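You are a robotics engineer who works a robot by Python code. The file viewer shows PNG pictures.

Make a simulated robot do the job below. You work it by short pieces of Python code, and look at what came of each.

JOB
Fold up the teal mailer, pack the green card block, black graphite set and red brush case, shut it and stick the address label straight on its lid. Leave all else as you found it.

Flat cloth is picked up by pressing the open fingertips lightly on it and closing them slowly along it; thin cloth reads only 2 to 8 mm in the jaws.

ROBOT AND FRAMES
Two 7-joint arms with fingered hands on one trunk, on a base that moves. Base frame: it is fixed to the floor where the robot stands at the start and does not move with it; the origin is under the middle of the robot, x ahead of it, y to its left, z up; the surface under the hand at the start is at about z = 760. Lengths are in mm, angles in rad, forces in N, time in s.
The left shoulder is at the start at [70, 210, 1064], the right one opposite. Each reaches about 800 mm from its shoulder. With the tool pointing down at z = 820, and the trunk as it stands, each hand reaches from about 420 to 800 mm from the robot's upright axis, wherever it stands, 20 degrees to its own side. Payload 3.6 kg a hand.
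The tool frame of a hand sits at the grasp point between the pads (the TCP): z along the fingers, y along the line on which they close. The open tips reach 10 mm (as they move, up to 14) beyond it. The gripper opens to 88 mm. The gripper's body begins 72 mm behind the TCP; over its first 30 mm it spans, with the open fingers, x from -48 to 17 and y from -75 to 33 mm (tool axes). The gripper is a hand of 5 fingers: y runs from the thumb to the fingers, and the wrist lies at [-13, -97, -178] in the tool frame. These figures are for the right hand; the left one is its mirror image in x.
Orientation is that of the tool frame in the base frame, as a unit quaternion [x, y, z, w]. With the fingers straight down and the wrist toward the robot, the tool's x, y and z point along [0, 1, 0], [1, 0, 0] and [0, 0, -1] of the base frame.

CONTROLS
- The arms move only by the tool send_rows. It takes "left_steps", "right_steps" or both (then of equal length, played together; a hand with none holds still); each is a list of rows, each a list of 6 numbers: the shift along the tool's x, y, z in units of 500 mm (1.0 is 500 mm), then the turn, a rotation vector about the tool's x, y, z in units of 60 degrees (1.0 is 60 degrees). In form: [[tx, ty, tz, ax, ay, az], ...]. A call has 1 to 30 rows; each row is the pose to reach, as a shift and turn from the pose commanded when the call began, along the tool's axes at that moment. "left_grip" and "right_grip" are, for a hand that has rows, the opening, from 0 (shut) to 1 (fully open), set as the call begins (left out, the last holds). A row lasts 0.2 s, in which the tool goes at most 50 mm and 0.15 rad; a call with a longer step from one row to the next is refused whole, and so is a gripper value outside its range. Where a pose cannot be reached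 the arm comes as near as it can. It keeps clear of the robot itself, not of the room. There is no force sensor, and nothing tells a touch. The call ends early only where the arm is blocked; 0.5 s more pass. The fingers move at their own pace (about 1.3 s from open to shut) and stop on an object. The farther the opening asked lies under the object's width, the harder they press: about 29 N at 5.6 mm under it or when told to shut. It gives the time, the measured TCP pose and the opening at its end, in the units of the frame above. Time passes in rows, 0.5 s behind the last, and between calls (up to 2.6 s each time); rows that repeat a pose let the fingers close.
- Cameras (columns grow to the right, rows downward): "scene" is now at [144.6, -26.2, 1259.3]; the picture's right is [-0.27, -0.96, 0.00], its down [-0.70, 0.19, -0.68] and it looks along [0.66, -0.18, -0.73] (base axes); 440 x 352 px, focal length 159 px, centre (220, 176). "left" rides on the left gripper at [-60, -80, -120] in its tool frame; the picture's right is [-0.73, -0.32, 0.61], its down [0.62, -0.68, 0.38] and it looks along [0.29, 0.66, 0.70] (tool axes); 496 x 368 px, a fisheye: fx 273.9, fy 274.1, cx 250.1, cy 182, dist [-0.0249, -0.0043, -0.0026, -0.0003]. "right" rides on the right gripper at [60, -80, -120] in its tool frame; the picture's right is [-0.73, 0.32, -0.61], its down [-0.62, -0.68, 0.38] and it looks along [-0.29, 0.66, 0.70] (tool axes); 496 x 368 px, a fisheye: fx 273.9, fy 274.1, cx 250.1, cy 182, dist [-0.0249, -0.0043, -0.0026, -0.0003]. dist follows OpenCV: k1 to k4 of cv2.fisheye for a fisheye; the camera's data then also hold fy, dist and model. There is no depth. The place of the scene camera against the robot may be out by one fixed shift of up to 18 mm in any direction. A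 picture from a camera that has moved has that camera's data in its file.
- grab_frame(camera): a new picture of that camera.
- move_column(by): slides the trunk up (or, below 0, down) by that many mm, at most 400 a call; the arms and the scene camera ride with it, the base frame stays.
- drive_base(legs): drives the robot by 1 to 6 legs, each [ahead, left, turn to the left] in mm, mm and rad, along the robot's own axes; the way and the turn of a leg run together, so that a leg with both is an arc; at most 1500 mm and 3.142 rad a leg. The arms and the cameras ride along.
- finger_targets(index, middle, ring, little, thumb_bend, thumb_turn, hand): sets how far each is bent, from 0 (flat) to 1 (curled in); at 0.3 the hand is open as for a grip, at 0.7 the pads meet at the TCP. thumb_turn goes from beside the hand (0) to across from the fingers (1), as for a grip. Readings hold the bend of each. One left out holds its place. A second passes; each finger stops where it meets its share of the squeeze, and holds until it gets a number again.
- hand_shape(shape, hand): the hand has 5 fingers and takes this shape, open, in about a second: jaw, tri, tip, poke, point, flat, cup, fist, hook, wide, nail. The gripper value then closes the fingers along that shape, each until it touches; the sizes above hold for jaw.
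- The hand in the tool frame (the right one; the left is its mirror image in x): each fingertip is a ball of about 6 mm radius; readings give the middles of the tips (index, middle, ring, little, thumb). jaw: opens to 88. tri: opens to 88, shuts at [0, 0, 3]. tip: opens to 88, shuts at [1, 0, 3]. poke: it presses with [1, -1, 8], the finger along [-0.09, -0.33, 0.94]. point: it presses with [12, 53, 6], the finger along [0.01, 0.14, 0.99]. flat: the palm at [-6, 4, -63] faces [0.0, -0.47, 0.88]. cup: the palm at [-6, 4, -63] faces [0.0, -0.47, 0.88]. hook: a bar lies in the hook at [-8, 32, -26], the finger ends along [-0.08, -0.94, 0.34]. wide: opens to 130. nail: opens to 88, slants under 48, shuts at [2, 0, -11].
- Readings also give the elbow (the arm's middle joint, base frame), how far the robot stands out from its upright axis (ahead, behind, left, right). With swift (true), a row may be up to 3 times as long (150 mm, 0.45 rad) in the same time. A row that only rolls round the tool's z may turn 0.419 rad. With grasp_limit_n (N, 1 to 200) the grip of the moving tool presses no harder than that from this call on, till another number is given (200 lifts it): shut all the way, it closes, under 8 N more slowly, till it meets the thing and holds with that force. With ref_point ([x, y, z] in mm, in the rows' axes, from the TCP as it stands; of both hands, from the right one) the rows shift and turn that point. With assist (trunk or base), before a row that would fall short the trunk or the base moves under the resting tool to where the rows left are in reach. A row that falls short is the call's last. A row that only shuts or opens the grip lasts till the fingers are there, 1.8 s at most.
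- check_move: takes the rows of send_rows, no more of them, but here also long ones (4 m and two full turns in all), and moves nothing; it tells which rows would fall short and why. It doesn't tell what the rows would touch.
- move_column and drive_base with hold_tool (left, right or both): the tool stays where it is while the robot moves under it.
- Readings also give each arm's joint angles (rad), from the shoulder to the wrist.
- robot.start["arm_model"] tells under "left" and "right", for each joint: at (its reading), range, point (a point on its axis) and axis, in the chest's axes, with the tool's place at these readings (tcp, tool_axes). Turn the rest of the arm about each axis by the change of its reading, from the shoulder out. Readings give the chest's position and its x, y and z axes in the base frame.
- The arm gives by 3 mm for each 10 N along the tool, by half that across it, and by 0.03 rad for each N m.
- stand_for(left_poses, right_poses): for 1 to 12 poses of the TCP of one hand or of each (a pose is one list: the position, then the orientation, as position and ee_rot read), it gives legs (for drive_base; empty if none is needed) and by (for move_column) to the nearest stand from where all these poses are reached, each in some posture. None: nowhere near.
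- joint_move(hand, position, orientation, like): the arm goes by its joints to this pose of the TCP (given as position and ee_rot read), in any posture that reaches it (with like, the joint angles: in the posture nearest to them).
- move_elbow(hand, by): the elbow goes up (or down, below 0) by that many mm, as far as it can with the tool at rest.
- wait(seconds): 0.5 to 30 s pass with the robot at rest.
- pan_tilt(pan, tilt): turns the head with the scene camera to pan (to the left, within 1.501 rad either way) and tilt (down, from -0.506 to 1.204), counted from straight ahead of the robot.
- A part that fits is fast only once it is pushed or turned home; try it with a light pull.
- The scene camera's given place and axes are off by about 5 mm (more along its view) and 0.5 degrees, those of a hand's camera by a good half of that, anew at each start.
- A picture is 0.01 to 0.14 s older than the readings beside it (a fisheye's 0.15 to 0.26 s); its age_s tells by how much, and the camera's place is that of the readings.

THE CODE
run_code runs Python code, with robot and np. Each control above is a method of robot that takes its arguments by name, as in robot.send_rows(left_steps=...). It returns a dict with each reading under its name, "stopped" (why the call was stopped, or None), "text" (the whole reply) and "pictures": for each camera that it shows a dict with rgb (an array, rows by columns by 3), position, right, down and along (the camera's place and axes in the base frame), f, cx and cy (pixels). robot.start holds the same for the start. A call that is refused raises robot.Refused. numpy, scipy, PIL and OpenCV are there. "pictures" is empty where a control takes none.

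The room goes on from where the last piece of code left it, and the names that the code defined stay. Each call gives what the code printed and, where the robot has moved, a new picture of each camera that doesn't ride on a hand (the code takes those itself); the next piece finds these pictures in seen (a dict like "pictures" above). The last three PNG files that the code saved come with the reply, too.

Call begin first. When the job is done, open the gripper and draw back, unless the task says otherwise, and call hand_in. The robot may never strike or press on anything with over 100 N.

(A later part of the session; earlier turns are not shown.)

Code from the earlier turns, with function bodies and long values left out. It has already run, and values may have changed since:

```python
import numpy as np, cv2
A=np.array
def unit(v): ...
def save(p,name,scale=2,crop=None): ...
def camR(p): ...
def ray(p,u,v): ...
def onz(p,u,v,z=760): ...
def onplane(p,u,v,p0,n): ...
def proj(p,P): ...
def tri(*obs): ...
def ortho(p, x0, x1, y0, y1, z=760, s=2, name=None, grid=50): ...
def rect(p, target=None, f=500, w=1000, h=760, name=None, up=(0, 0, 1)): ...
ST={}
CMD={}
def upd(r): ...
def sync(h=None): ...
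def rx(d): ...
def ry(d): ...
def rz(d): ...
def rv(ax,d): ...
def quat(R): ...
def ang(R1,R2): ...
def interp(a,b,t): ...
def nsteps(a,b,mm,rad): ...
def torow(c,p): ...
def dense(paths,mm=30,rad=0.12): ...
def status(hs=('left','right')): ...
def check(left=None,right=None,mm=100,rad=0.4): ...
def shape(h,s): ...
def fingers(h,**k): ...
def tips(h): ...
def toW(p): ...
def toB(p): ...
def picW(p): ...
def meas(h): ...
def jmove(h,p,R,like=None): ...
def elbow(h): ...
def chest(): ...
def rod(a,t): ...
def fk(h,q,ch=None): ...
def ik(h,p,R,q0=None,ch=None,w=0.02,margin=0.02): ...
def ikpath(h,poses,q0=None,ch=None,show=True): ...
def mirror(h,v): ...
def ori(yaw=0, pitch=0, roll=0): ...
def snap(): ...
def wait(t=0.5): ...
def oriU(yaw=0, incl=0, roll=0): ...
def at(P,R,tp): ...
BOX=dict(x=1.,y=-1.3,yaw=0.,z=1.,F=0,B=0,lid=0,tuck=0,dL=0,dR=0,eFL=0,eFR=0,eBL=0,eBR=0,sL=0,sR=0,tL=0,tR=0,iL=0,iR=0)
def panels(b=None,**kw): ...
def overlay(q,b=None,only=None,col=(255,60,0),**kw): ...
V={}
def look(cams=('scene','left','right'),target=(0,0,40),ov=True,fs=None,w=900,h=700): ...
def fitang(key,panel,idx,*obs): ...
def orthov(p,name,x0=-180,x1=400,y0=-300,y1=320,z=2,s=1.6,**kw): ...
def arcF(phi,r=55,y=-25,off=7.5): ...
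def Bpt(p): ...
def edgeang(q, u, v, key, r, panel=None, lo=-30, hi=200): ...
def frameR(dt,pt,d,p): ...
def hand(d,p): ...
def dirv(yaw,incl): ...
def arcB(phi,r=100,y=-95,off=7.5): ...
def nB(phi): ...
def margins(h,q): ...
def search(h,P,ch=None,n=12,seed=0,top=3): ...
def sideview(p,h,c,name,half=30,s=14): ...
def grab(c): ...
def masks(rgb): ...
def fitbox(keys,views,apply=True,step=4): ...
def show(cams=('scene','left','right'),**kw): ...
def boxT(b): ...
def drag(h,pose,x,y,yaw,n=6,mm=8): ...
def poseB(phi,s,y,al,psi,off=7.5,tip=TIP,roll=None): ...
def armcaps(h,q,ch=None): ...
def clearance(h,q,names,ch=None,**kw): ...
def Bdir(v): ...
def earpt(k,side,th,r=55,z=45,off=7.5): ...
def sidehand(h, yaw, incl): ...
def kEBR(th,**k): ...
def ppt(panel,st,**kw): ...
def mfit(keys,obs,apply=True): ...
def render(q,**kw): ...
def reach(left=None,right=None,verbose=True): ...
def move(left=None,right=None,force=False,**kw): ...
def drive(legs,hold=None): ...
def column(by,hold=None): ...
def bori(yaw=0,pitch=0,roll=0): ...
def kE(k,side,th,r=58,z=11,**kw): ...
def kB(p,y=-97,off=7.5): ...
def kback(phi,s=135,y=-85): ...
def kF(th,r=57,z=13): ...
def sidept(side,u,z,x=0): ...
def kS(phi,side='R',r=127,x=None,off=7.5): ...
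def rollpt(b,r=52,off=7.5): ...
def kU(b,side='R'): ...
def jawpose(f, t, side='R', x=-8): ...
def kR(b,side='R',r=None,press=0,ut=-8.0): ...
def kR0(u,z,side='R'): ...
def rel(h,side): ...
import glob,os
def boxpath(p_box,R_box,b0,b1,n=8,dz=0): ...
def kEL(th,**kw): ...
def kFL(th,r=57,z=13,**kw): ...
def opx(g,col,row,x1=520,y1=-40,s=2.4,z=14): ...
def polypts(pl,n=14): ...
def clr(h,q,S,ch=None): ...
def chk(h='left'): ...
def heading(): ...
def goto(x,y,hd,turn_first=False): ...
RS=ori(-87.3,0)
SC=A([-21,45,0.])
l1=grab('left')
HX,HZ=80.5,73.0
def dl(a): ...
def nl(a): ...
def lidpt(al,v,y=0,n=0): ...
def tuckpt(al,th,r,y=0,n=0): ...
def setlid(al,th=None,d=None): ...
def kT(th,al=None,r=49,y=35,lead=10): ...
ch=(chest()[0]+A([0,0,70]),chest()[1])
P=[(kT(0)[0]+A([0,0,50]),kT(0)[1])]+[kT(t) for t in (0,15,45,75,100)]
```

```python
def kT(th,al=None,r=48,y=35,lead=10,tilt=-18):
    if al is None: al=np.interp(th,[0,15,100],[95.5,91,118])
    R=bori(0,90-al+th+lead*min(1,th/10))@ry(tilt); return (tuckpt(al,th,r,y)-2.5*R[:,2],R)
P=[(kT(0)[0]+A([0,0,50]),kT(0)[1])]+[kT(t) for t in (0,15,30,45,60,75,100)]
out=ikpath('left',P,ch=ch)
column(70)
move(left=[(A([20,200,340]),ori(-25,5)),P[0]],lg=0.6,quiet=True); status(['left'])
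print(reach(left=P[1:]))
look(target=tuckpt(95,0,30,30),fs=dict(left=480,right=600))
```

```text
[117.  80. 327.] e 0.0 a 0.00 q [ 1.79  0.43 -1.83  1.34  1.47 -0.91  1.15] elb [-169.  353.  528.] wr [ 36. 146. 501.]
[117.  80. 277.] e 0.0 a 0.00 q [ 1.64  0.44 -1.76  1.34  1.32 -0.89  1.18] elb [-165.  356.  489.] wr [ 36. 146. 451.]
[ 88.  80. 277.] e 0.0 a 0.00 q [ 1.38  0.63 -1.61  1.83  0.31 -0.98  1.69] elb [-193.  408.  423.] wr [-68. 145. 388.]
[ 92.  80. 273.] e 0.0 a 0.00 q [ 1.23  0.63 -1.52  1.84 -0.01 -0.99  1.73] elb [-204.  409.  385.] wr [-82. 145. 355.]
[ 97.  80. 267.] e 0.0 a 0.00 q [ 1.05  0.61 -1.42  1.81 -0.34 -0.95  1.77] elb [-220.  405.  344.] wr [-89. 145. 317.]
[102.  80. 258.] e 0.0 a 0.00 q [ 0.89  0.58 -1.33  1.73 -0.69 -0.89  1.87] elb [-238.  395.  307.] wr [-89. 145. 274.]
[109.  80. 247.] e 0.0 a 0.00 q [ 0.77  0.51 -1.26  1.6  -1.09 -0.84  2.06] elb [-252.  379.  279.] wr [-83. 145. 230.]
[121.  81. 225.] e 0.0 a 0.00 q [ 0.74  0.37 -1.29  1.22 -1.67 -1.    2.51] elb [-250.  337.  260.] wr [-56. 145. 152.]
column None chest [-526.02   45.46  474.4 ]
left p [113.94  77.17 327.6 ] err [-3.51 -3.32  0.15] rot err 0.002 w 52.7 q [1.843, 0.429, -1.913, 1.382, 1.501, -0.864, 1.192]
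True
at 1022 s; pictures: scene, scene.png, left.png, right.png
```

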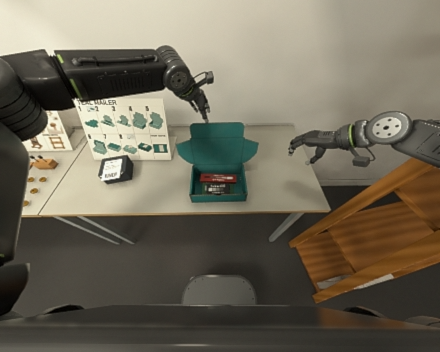

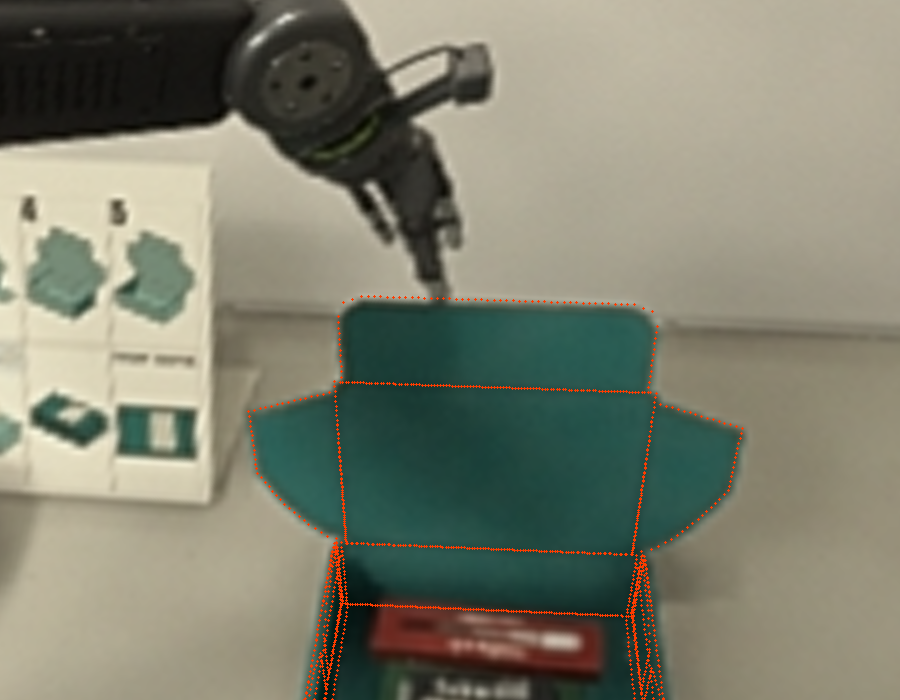

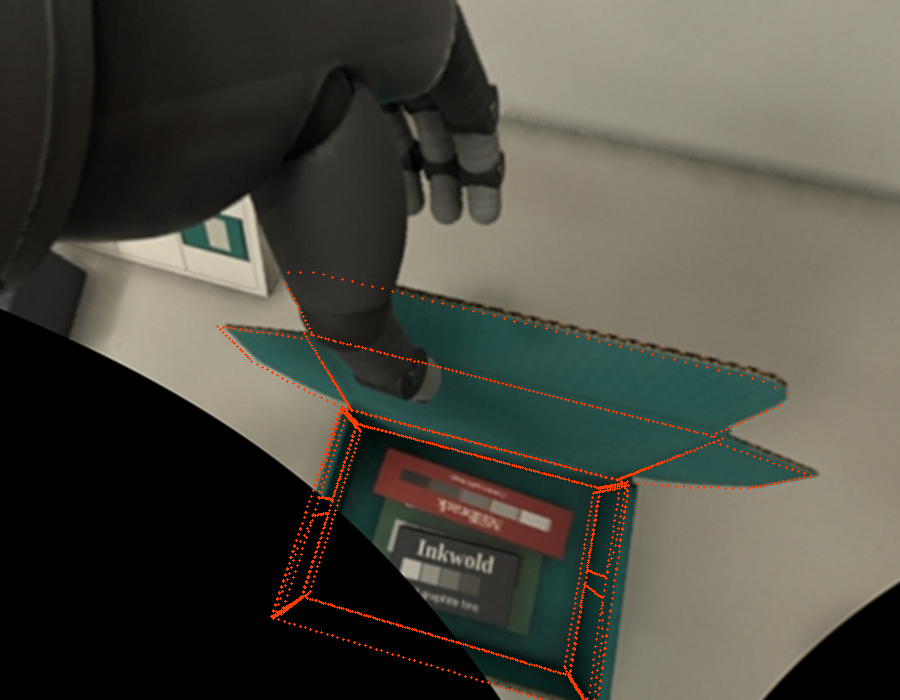

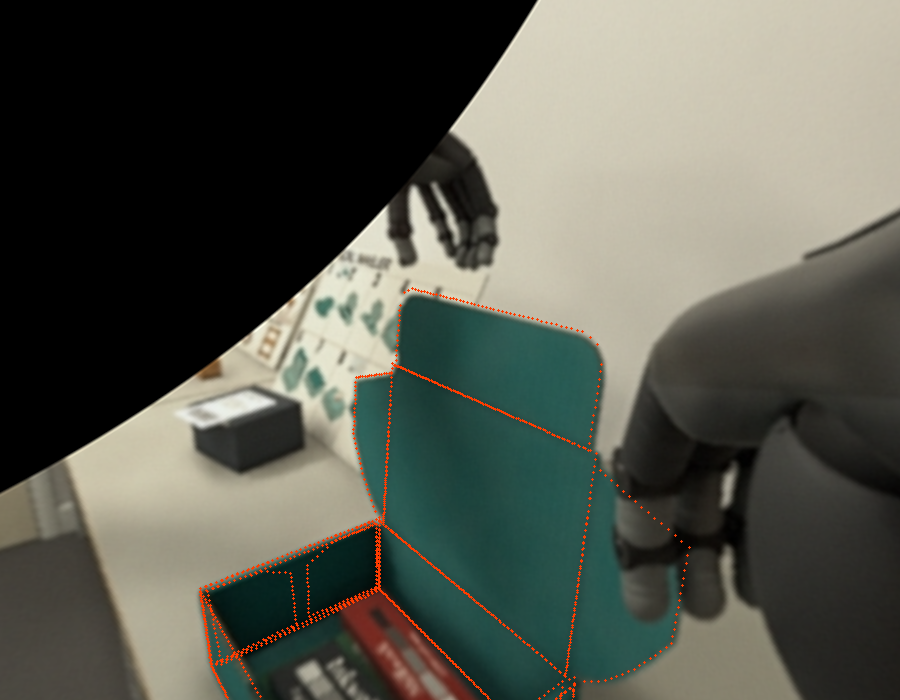

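```python
move(left=kT(0),mm=15)
move(left=CMD['left'],lg=0,grasp_limit_n=32); wait(0.6)
move(left=[kT(t) for t in (4,8,12,16,22,28,35)],mm=6,rad=0.06); wait(0.5)
setlid(np.interp(35,[0,15,100],[95.5,91,118]),35)
look(target=tuckpt(95,0,0,0),fs=dict(left=420,right=600)); print(ST['left_fingertips'])
```

```text
left p [117.42  77.51 278.  ] err [-0.04 -2.98  0.55] rot err 0.004 w 52.7 q [1.754, 0.424, -1.939, 1.375, 1.405, -0.792, 1.241]
left p [116.92  77.58 277.6 ] err [-0.53 -2.91  0.15] rot err 0.007 w 0.3 q [1.754, 0.426, -1.939, 1.381, 1.401, -0.789, 1.243]
left p [ 90.63  78.68 274.  ] err [-3.15 -1.53  2.85] rot err 0.014 w 0.3 q [1.541, 0.593, -1.948, 1.861, -0.08, -1.016, 2.117]
[[-6.0, 3.6, 4.4], [7.3, 2.2, 3.3], [21.7, 0.6, 0.4], [34.4, 1.1, -11.4], [-1.7, -6.6, 1.9]]
at 1031 s; pictures: scene, scene.png, left.png, right.png
```

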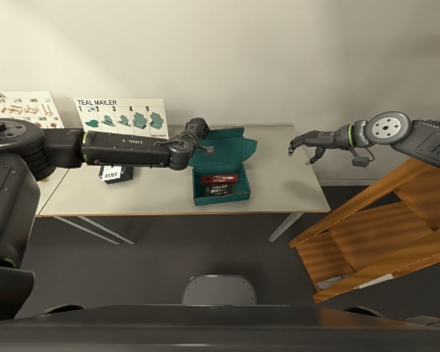

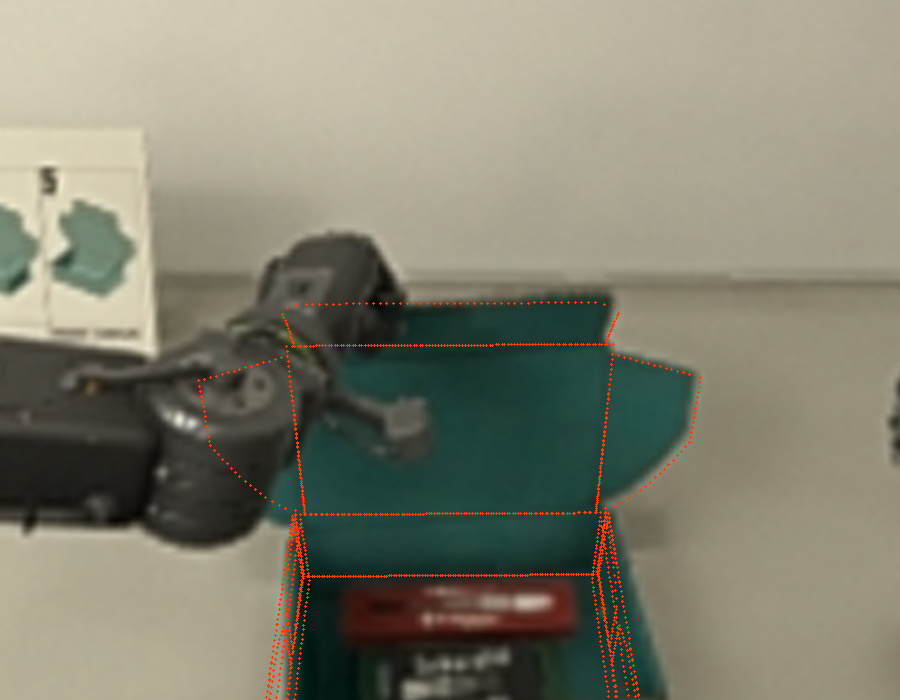

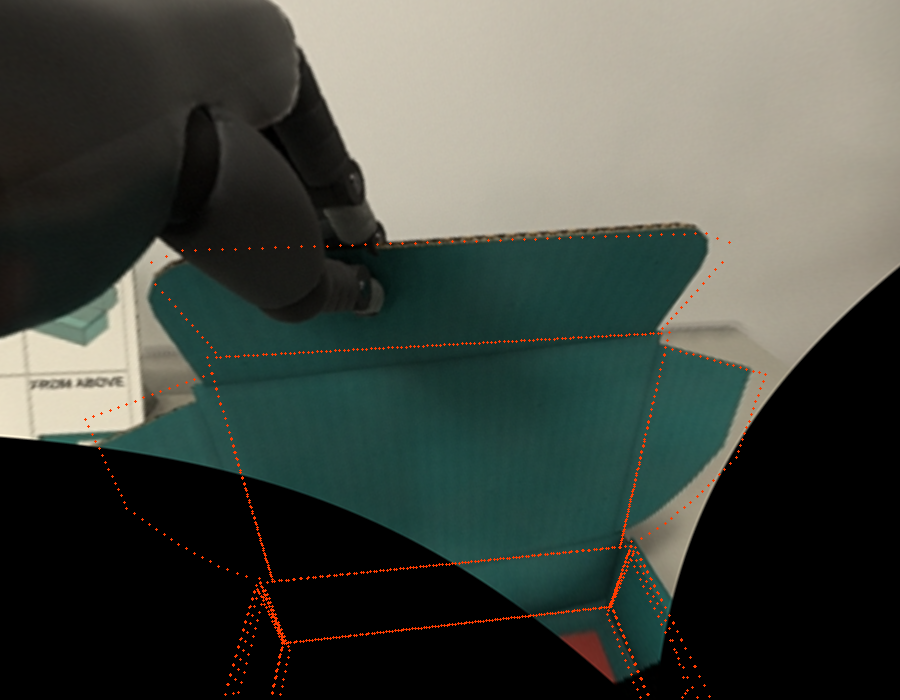

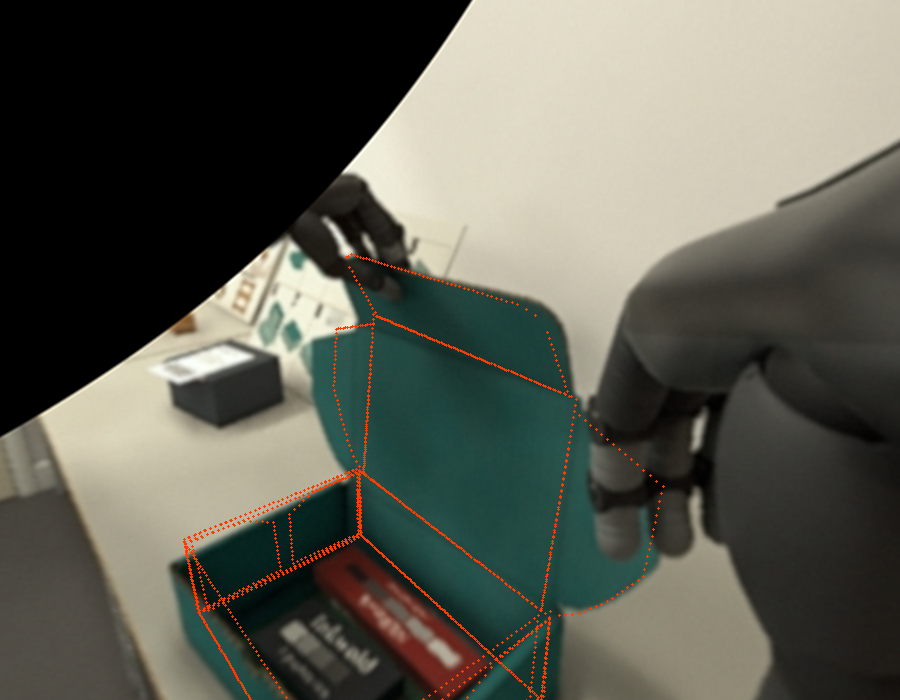

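```python
look(target=Bpt([0,0,130]),fs=dict(left=330,right=480,scene=900))
keep=dict(BOX); BOX.update(yaw=7,tuck=25,pitch=0,roll=0)
fitbox(['x','y','yaw','lid','tuck'],[V['left'],V['scene'],V['right']]); show()
```

```text
{'x': 13.5, 'y': 31.5, 'yaw': 7.0, 'lid': -4.9, 'tuck': 33.9} 6054
at 1031 s; pictures: scene.png, left.png, right.png
```

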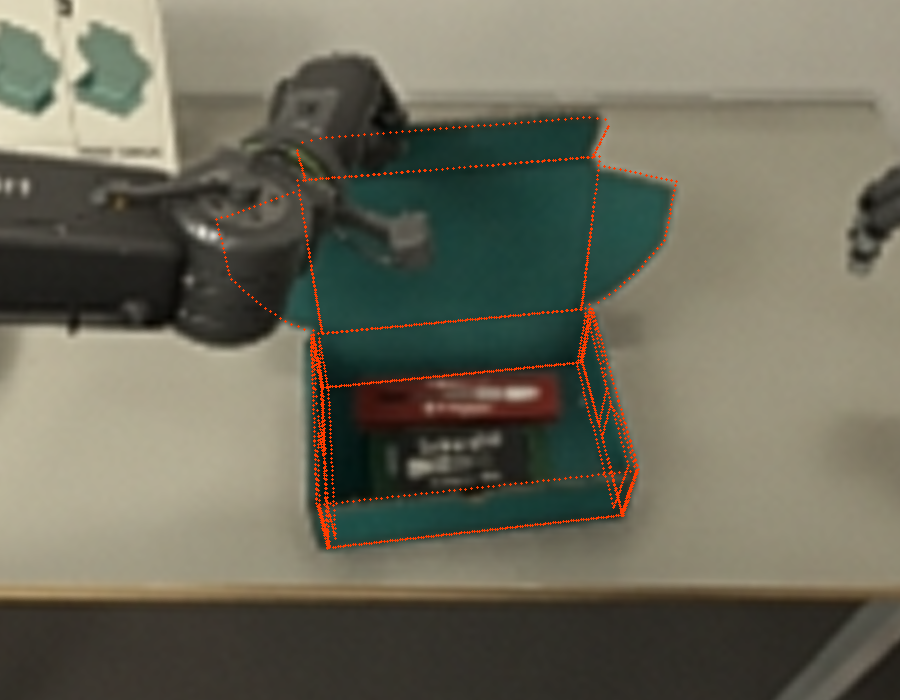

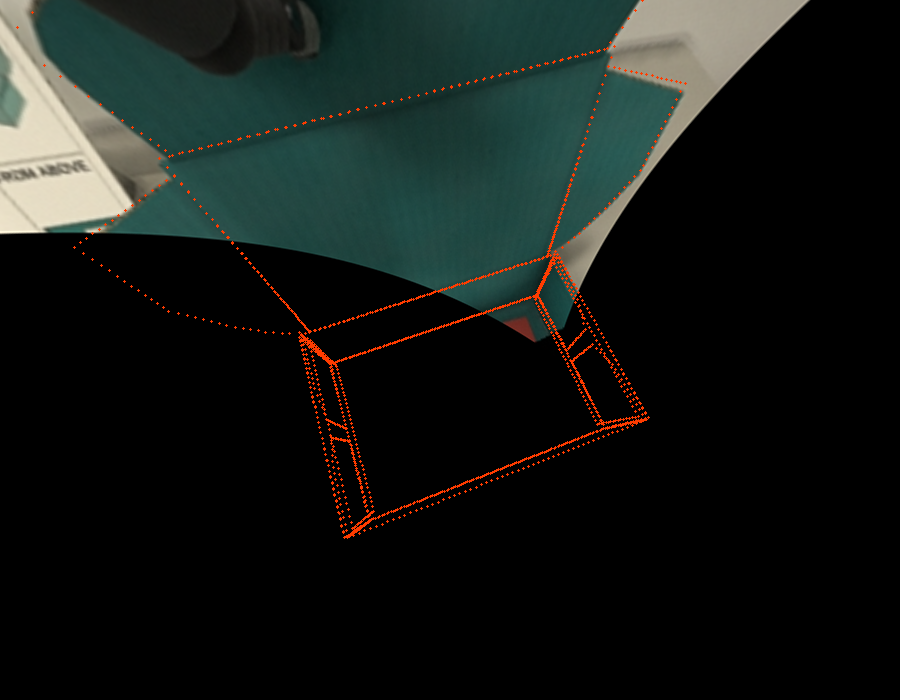

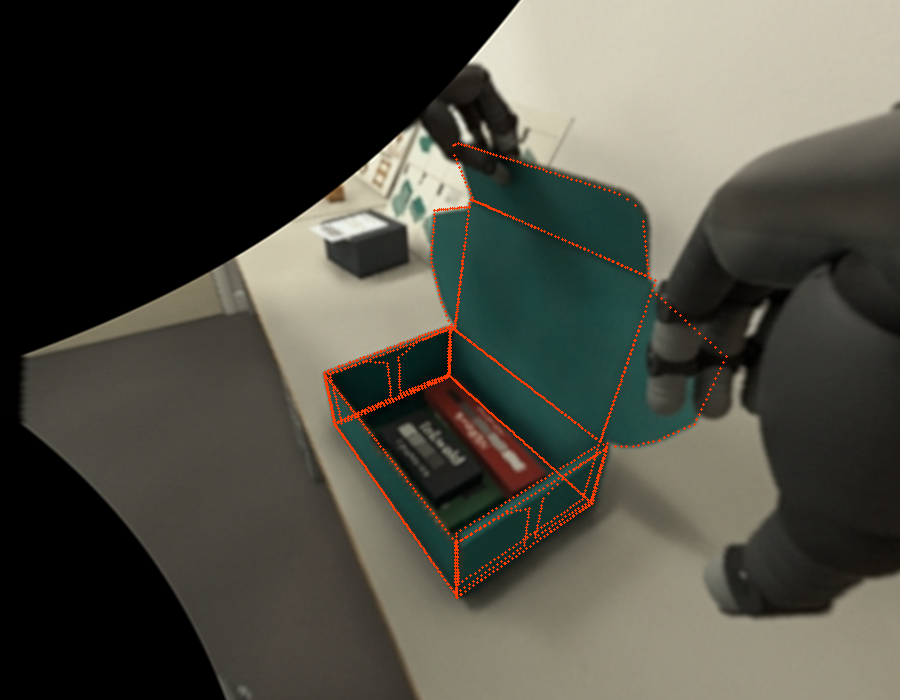

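```python
new=dict(BOX); BOX.update(keep)
PT_=[kT(t) for t in np.arange(40,101,5)]
BOX.update(new)
move(left=PT_[:7],mm=6,rad=0.06); wait(0.5)
setlid(108,70)
look(target=Bpt([0,0,130]),fs=dict(left=330,right=480,scene=900))
fitbox(['x','y','yaw','lid','tuck'],[V['left'],V['scene'],V['right']]); show(('right','scene')); os.remove('left.png')
```

```text
left p [105.59  81.11 253.8 ] err [-0.95  0.76  2.64] rot err 0.003 w 0.3 q [1.314, 0.52, -1.976, 1.667, -0.728, -1.204, 2.342]
{'x': 20.2, 'y': 33.8, 'yaw': 6.5, 'lid': -15.2, 'tuck': 69.1} 7242
at 1033 s; pictures: scene, right.png, scene.png
```

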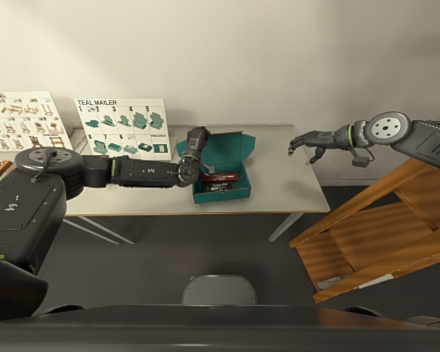

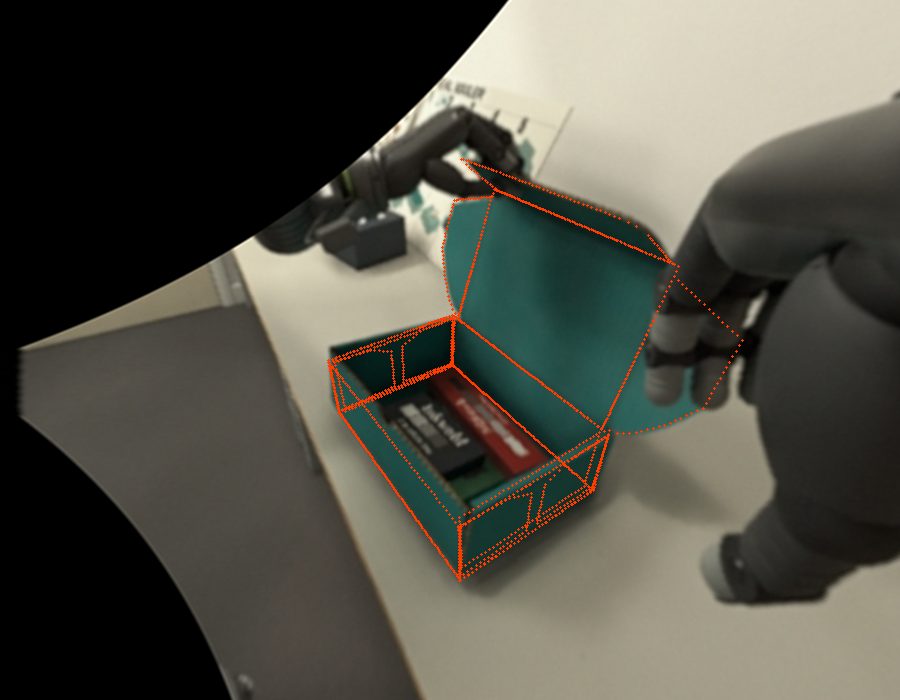

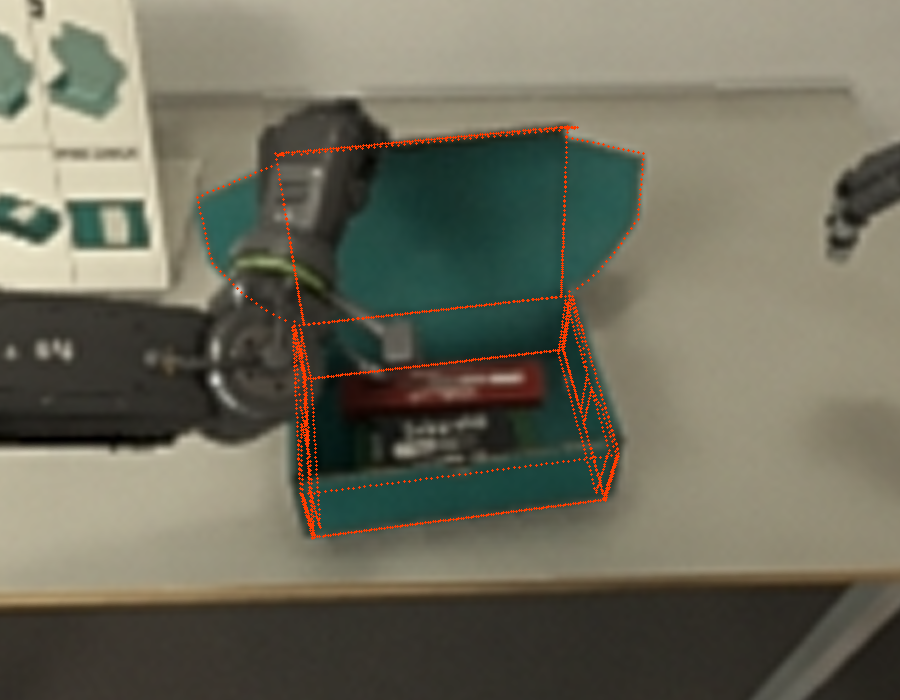

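```python
new=dict(BOX); BOX.update(x=13.5,y=38,yaw=2)
PT_=[kT(t,al=np.interp(t,[70,100],[105,99]),lead=np.interp(t,[70,100],[6,-8]),y=40) for t in np.arange(75,101,5)]
print([p[0].round().tolist() for p in PT_]); BOX.update(new)
move(left=PT_,mm=6,rad=0.06); wait(0.5)
setlid(99,100)
look(target=Bpt([0,0,130]),fs=dict(left=330,right=480,scene=900))
fitbox(['x','y','yaw','lid','tuck'],[V['left'],V['scene'],V['right']]); show(('right','scene')); os.remove('left.png')
```

```text
[[85.0, 81.0, 248.0], [80.0, 81.0, 244.0], [76.0, 81.0, 239.0], [72.0, 81.0, 235.0], [69.0, 81.0, 230.0], [66.0, 81.0, 226.0]]
left p [ 63.55  76.85 228.9 ] err [-2.42 -3.78  3.32] rot err 0.009 w 0.3 q [0.853, 0.489, -1.625, 1.478, -1.429, -1.279, 2.34]
{'x': 14.0, 'y': 32.8, 'yaw': 7.3, 'lid': -7.6, 'tuck': 101.8} 8473
at 1037 s; pictures: scene, right.png, scene.png
```

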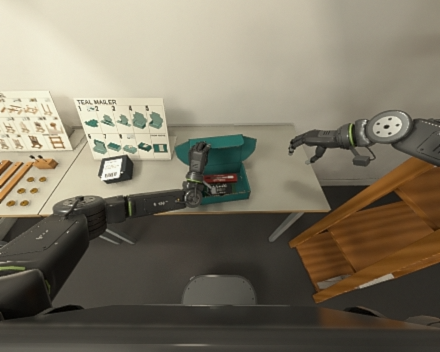

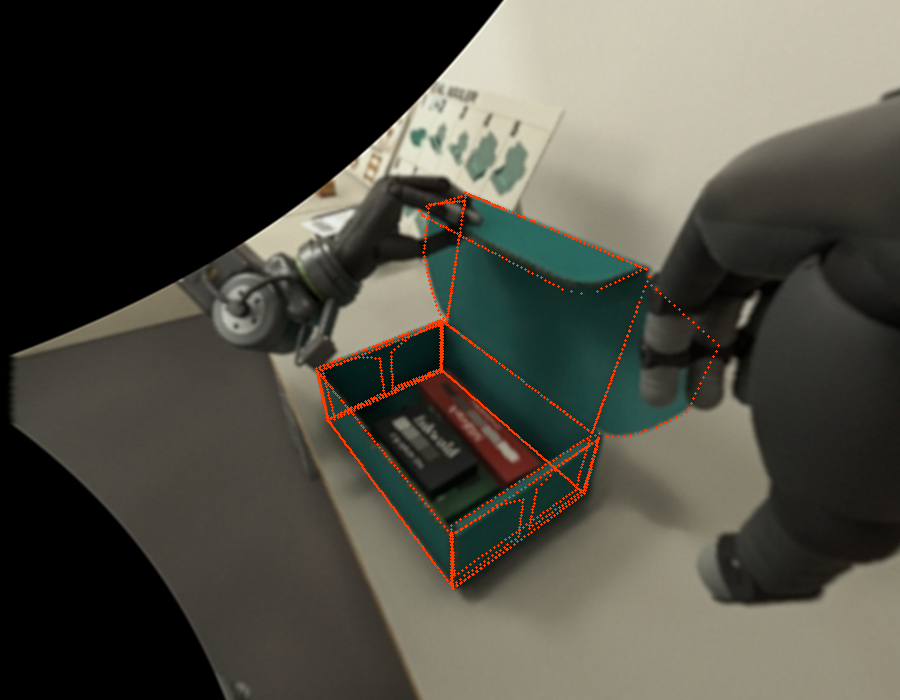

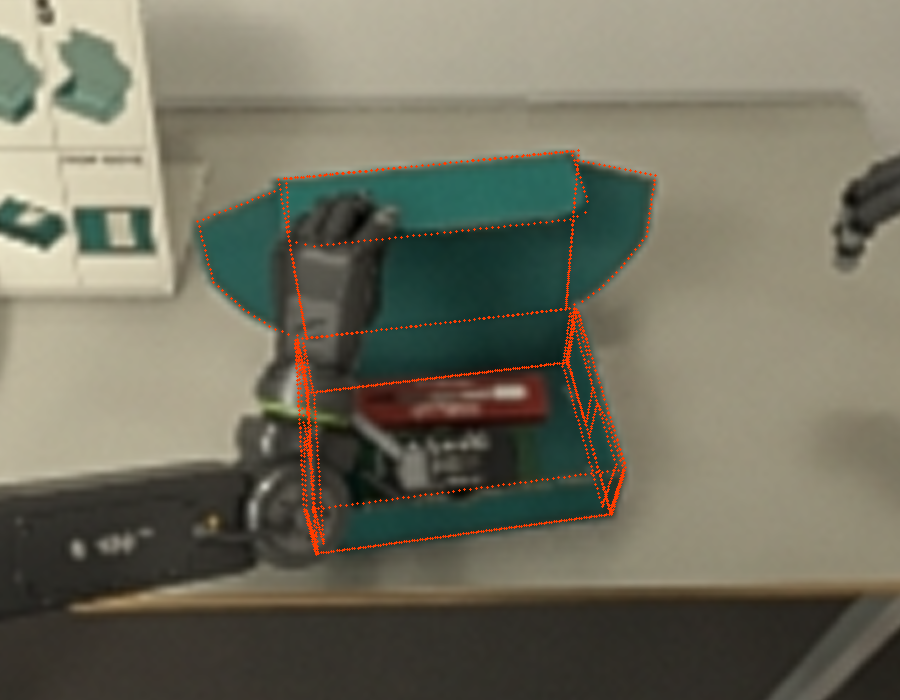

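```python
new=dict(BOX); BOX.update(x=13.5,y=38,yaw=2)
PT_=[kT(t,al=99,lead=-6,y=40) for t in (94,88,82,78)]; BOX.update(new)
move(left=PT_,mm=6,rad=0.06,quiet=True)
move(left=CMD['left'],lg=0.55); wait(0.6)
p,R=CMD['left']
move(left=[(p+A([-55,10,30]),R),(A([-70,220,260]),ori(-35,40)),(A([-50,290,230]),ori(-55,20))],mm=20,quiet=True); wait(0.5)
setlid(99,66)
look(target=Bpt([0,0,130]),fs=dict(left=480,right=480,scene=900))
fitbox(['x','y','yaw','lid','tuck','dL','dR'],[V['left'],V['scene'],V['right']]); show(); status()
```

```text
left p [ 68.27  78.94 245.7 ] err [-1.12 -1.81  1.29] rot err 0.007 w 47.9 q [0.848, 0.595, -1.447, 1.782, -0.963, -1.047, 2.012]
{'x': 15.9, 'y': 37.5, 'yaw': 7.3, 'lid': -2.5, 'tuck': 64.1, 'dL': -2.5, 'dR': -3.1} 7465
left p [-50.36 289.43 230.4 ] err [-0.36 -0.57  0.4 ] rot err 0.002 w 48.3 q [0.925, 1.4, -1.218, 1.957, 2.084, -0.496, -0.874]
right p [ -40.85 -220.13  276.9 ] err [ 0.55  0.33 -0.3 ] rot err 0.000 w 45.0 q [1.721, 1.328, -1.862, 1.904, 2.014, -0.695, -0.649]
at 1048 s; pictures: scene, scene.png, left.png, right.png
```

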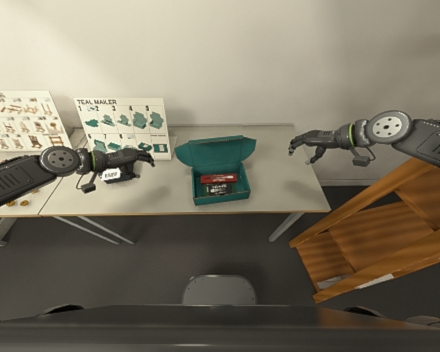

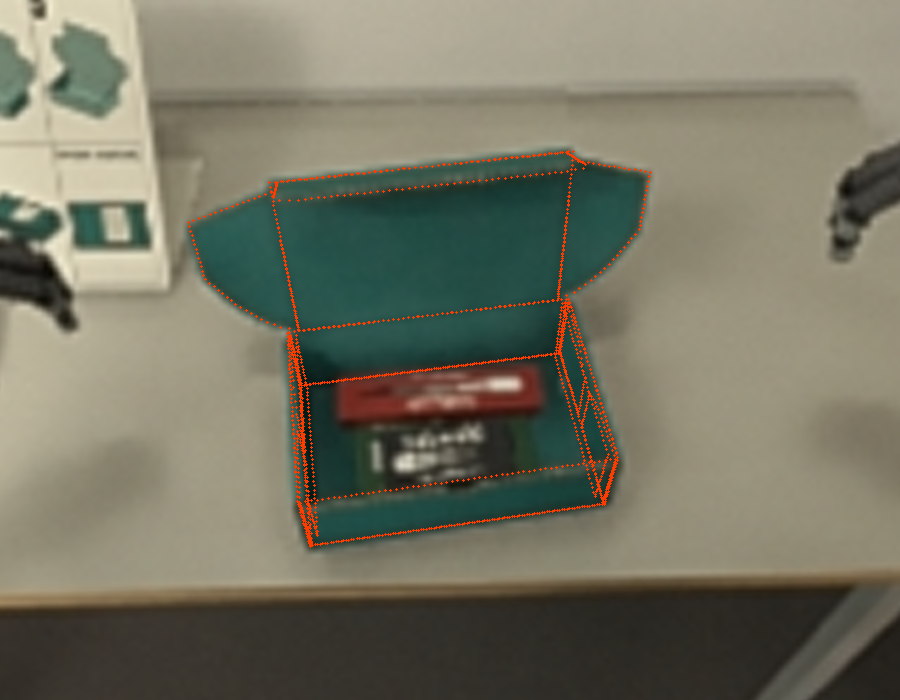

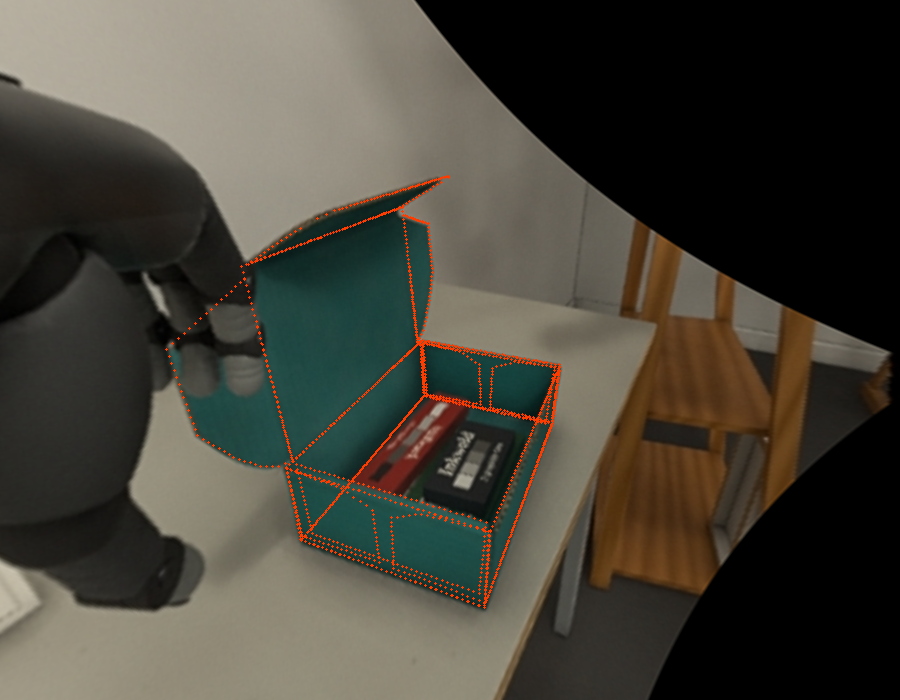

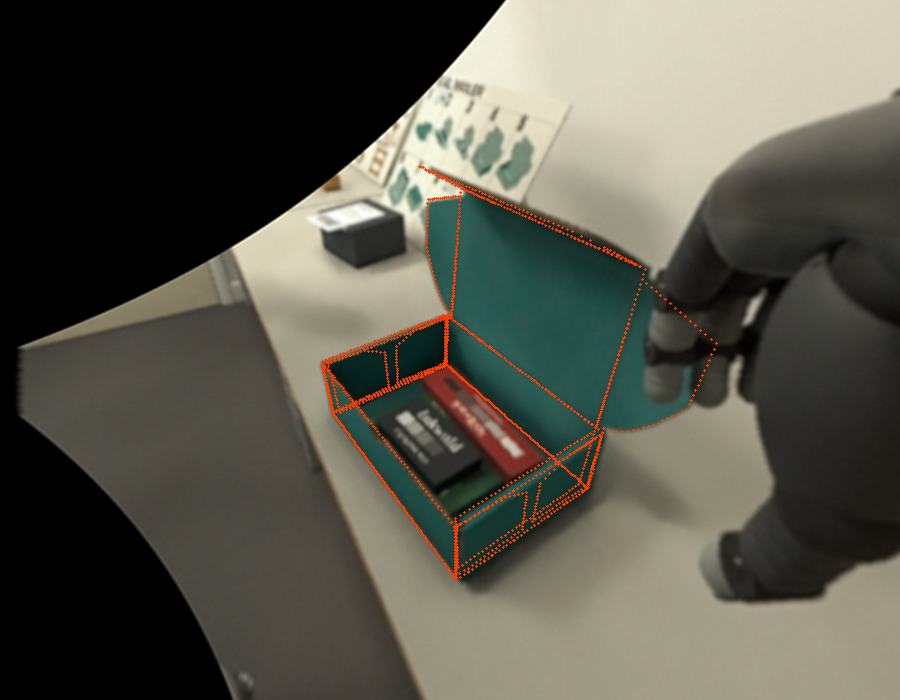

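```python
def dustR(side,al,phi,tilt=0):
    sy=1 if side=='L' else -1; a=np.radians(phi); Y=A([0,sy,0.]); n=nl(al)
    z=-(np.cos(a)*Y+np.sin(a)*n); y=np.sin(a)*Y-np.cos(a)*n
    return rz(BOX['yaw'])@np.stack([np.cross(y,z),y,z],1)@ry(-sy*tilt)
def kD(side,th,al=94,r=47,v=105,phi=None):
    sy=1 if side=='L' else -1; a=np.radians(th)
    if phi is None: phi=np.interp(th,[-2,8,40,100],[-2,20,48,62])
    R=dustR(side,al,phi); return (lidpt(al,v,sy*(110+r*np.cos(a)),r*np.sin(a))-2.5*R[:,2],R)
def kW(side,al,yt=113.5,u=34,v=110,phi=-22,nf=-7.5):
    sy=1 if side=='L' else -1; a=np.radians(phi); w=(u-nf)/np.cos(a)
    R=dustR(side,al,phi); return (lidpt(al,v,sy*(yt+w/2*np.sin(a)),(u+nf)/2)-2.5*R[:,2],R)
for D,zc in ((470,380),(520,380),(470,300)):
    ch=(Bpt([-D,0,zc]),rz(BOX['yaw'])); print('=====',D,zc)
    P=[kD('R',t) for t in (-2,30,60,95)]+[kD('R',-2)]+[kW('R',a) for a in (94,60,30)]
    out=search('right',P,ch=ch,n=10,top=1)
```

```text
===== 470 380
margin 0.30
    [ 0.89  1.01 -1.29  1.53  0.17  0.5   2.61] elb [-177. -446.  273.] wr [  57. -300.  174.]
    [-0.01  0.55 -0.3   2.12 -0.14 -0.48  2.24] elb [-312. -370.  117.] wr [ -79. -206.  183.]
    [-0.13  0.16 -0.25  2.21 -0.44 -0.63  2.09] elb [-362. -265.   78.] wr [-117. -147.  185.]
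    [-0.14  0.01 -0.37  2.19 -0.82 -0.73  2.24] elb [-373. -218.   76.] wr [-133.  -92.  186.]
    [ 0.88  1.01 -1.28  1.53  0.16  0.5   2.61] elb [-177. -446.  272.] wr [  58. -300.  174.]
    [ 1.24  0.83 -1.74  1.31  0.27  0.86  2.62] elb [-117. -399.  305.] wr [ 107. -262.  176.]
    [ 0.99  0.93 -1.51  1.48  0.25  0.9   1.94] elb [-154. -425.  272.] wr [  56. -268.  143.]
    [ 0.76  0.89 -1.33  1.44  0.13  1.07  1.41] elb [-176. -421.  233.] wr [  34. -271.   94.]
===== 520 380
===== 470 300
at 1048 s; pictures: none, as the robot has not moved
```

```python
for D,zc in ((490,380),(540,360)):
    ch=(Bpt([-D,0,zc]),rz(BOX['yaw'])); print('=====',D,zc)
    out=search('right',[kD('R',t) for t in (-2,3,8,25,40,70,95)],ch=ch,n=10,top=0)
    for m,qs in out[:3]: print('D %.2f'%m,qs[0],qs[3],qs[-1],fk('right',qs[0],ch)[2][3].round(),fk('right',qs[-1],ch)[2][3].round())
    out=search('right',[kW('R',a) for a in (94,75,60,45,30)],ch=ch,n=10,top=0)
    for m,qs in out[:3]: print('W %.2f'%m,qs[0],qs[-1],fk('right',qs[0],ch)[2][3].round(),fk('right',qs[-1],ch)[2][3].round())
```

```text
===== 490 380
D 0.36 [ 0.96  0.96 -1.34  1.44  0.18  0.54  2.62] [ 0.06  0.52 -0.26  2.01  0.21 -0.4   1.91] [-0.08  0.   -0.35  2.13 -0.79 -0.72  2.22] [-182. -436.  275.] [-374. -214.   75.]
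D 0.36 [ 0.48  0.72 -0.51  1.44  2.29 -0.68  0.17] [ 0.01  0.19 -0.01  2.01  0.63 -0.55  1.21] [-0.08 -0.01 -0.35  2.13 -0.79 -0.71  2.21] [-219. -397.  183.] [-376. -211.   76.]
D 0.26 [ 1.4   0.93 -2.01  1.44  0.83  0.67  2.2 ] [ 0.99  1.07 -1.57  2.01  2.38  0.74  0.44] [ 0.23  0.48 -0.78  2.13  2.34  1.15 -0.41] [-150. -428.  337.] [-277. -336.  114.]
W 0.31 [ 1.25  0.76 -1.74  1.19  0.27  0.92  2.65] [ 0.78  0.83 -1.31  1.34  0.1   1.1   1.46] [-126. -385.  303.] [-186. -410.  228.]
W 0.21 [ 1.47  0.7  -2.15  1.19 -2.5  -1.   -0.69] [ 1.2   0.81 -1.99  1.34 -2.55 -1.2  -1.99] [-109. -370.  342.] [-142. -400.  289.]
W 0.18 [ 0.66  0.55 -0.55  1.19  2.27 -1.08  0.12] [ 0.34  0.54 -0.42  1.34  2.46 -1.24 -1.19] [-174. -346.  186.] [-243. -356.  139.]
===== 540 360
D 0.40 [ 0.69  0.64 -0.59  1.22  2.3  -0.76  0.16] [ 0.19  0.21 -0.05  1.87  0.6  -0.57  1.27] [ 0.1   0.   -0.34  2.01 -0.7  -0.77  2.19] [-225. -377.  182.] [-368. -214.   61.]
D 0.23 [ 1.26  0.84 -1.7   1.21  0.44  0.65  2.56] [ 1.11  0.99 -1.58  1.87  2.48  0.65  0.43] [ 0.45  0.5  -0.86  2.01  2.48  1.18 -0.37] [-187. -411.  291.] [-272. -341.  121.]
W 0.24 [ 1.39  0.58 -1.97  0.88  0.47  1.08  2.67] [ 0.89  0.73 -1.31  1.14  0.08  1.17  1.56] [-145. -340.  304.] [-207. -387.  214.]
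W 0.16 [ 1.46  0.54 -2.15  0.88 -2.5  -1.12 -0.53] [ 1.23  0.71 -1.96  1.14 -2.56 -1.26 -1.85] [-140. -333.  317.] [-173. -379.  271.]
W 0.13 [ 0.88  0.45 -0.63  0.88  2.3  -1.18  0.06] [ 0.54  0.5  -0.5   1.14  2.49 -1.28 -1.19] [-180. -318.  201.] [-246. -343.  141.]
at 1048 s; pictures: none, as the robot has not moved
```

```python
move(left=(A([-80,300,330]),ori(-55,20)),right=(A([-90,-190,330]),ori(55,20)),quiet=True)
c=Bpt([-490,0,0]); goto(c[0],c[1],BOX['yaw'],turn_first=True)
print(elbow('left'),elbow('right'))
QP={}
for h,sd in (('left','L'),('right','R')):
    k=kD(sd,-2); pre=(k[0]+Bdir([-70,0,190]),k[1])
    q,e,a,pts=ik(h,*pre,q0=[1.1,1.1,-1.34,1.6,0.18,0.54,2.5]); QP[h]=(pre,q); print(h,pre[0],q,round(e,1),pts[3].round())
    q0=A(ST[h+'_joint angles']); print([fk(h,q0+(q-q0)*t)[0].round().tolist() for t in np.linspace(0,1,7)])
```

```text
drive None chest [-471.1   -25.15  474.6 ] heading 7.2
[-436.48  502.01  471.8 ] [-290.6  -519.85  477.6 ]
left [ 15.03 198.16 370.62] [ 1.39  1.27 -1.72  1.92  0.52  0.36  2.47] 0.0 [-350.  489.  449.]
[[-67.0, 288.0, 331.0], [-30.0, 295.0, 324.0], [4.0, 293.0, 328.0], [29.0, 281.0, 342.0], [39.0, 258.0, 358.0], [34.0, 229.0, 370.0], [15.0, 198.0, 371.0]]
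right [  55.55 -118.19  370.62] [ 1.39  1.26 -1.72  1.92  0.52  0.37  2.47] 0.0 [-225. -491.  450.]
[[-7.0, -198.0, 332.0], [32.0, -198.0, 329.0], [64.0, -190.0, 336.0], [84.0, -176.0, 350.0], [89.0, -157.0, 364.0], [78.0, -137.0, 372.0], [56.0, -118.0, 371.0]]
at 1052 s; pictures: scene
```

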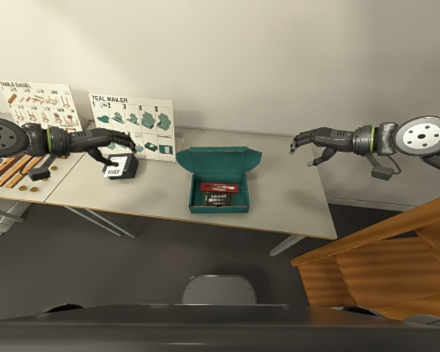

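```python
for h,sd in (('right','R'),('left','L')):
    pre=QP[h][0]; pre=(pre[0]+Bdir([15,0,0]),pre[1])
    q,e,a,pts=ik(h,*pre,q0=[0.7,0.9,-0.7,1.8,-0.3,0.4,2.6],w=0.05); print(h,q,round(e,1),pts[3].round())
    q0=A(ST[h+'_joint angles']); print([fk(h,q0+(q-q0)*t)[2][3].round().tolist() for t in np.linspace(0,1,5)],[fk(h,q0+(q-q0)*t)[0].round().tolist() for t in np.linspace(0,1,5)])
    QP[h]=(pre,q)
```

```text
right [ 1.04  1.21 -1.28  1.85  0.08  0.34  2.86] 0.0 [-224. -485.  415.]
[[-293.0, -521.0, 478.0], [-271.0, -513.0, 473.0], [-251.0, -505.0, 460.0], [-235.0, -495.0, 440.0], [-224.0, -485.0, 415.0]] [[-7.0, -198.0, 332.0], [62.0, -198.0, 338.0], [102.0, -176.0, 365.0], [100.0, -144.0, 385.0], [70.0, -116.0, 371.0]]
left [ 1.04  1.22 -1.28  1.86  0.08  0.34  2.86] 0.0 [-348.  483.  414.]
[[-440.0, 501.0, 473.0], [-416.0, 500.0, 458.0], [-393.0, 497.0, 443.0], [-370.0, 491.0, 429.0], [-348.0, 483.0, 414.0]] [[-67.0, 288.0, 331.0], [-1.0, 305.0, 330.0], [45.0, 293.0, 356.0], [53.0, 252.0, 380.0], [30.0, 200.0, 371.0]]
at 1052 s; pictures: none, as the robot has not moved
```

```python
drive([[0,45,0]])
for h,sd in (('right','R'),('left','L')):
    pre=QP[h][0]; q,e,a,pts=ik(h,*pre,q0=[1.2,1.2,-1.5,1.85,0.3,0.35,2.65]); jmove(h,*pre,like=q); print(elbow(h))
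move(left=CMD['left'],right=CMD['right'],lg=0.7,rg=0.7,quiet=True)
column(-90); print(elbow('left'),elbow('right'))
PL=[kD('L',t) for t in (-2,3,8,25,40,70,95)]; PR=[kD('R',t) for t in (-2,3,8,25,40,70,95)]
up=lambda k,dz:(k[0]+A([0,0,dz]),k[1])
move(left=up(PL[0],105),right=up(PR[0],105),mm=20)
print(reach(left=PL,right=PR)); wait(0.5)
look(target=Bpt([40,0,150]),fs=dict(left=400,right=400,scene=800))
```

```text
drive None chest [-475.28   17.48  473.3 ] heading 7.3
right p [  70.97 -117.35  370.  ] err [ 0.53 -1.06 -0.62] rot err 0.005 w 45.0 q [1.487, 1.292, -1.819, 1.799, 0.421, 0.51, 2.601]
[-233.6  -452.01  456.5 ]
left p [ 27.91 199.56 369.5 ] err [-1.99 -0.51 -1.12] rot err 0.001 w 48.3 q [1.311, 1.161, -1.621, 1.932, 0.66, 0.251, 2.311]
[-324.98  518.78  434.2 ]
column None chest [-475.14   17.76  384.8 ]
[-328.3   520.33  345.7 ] [-239.58 -452.22  365.8 ]
left p [ 84.21 205.65 284.8 ] err [-0.24 -1.41 -0.82] rot err 0.003 w 59.2 q [1.443, 1.018, -1.73, 1.7, 0.579, 0.335, 2.473]
right p [ 125.35 -110.5   285.9 ] err [ 0.37 -1.2   0.28] rot err 0.005 w 62.4 q [1.503, 1.133, -1.81, 1.566, 0.389, 0.578, 2.691]
True
at 1065 s; pictures: scene, scene.png, left.png, right.png
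```

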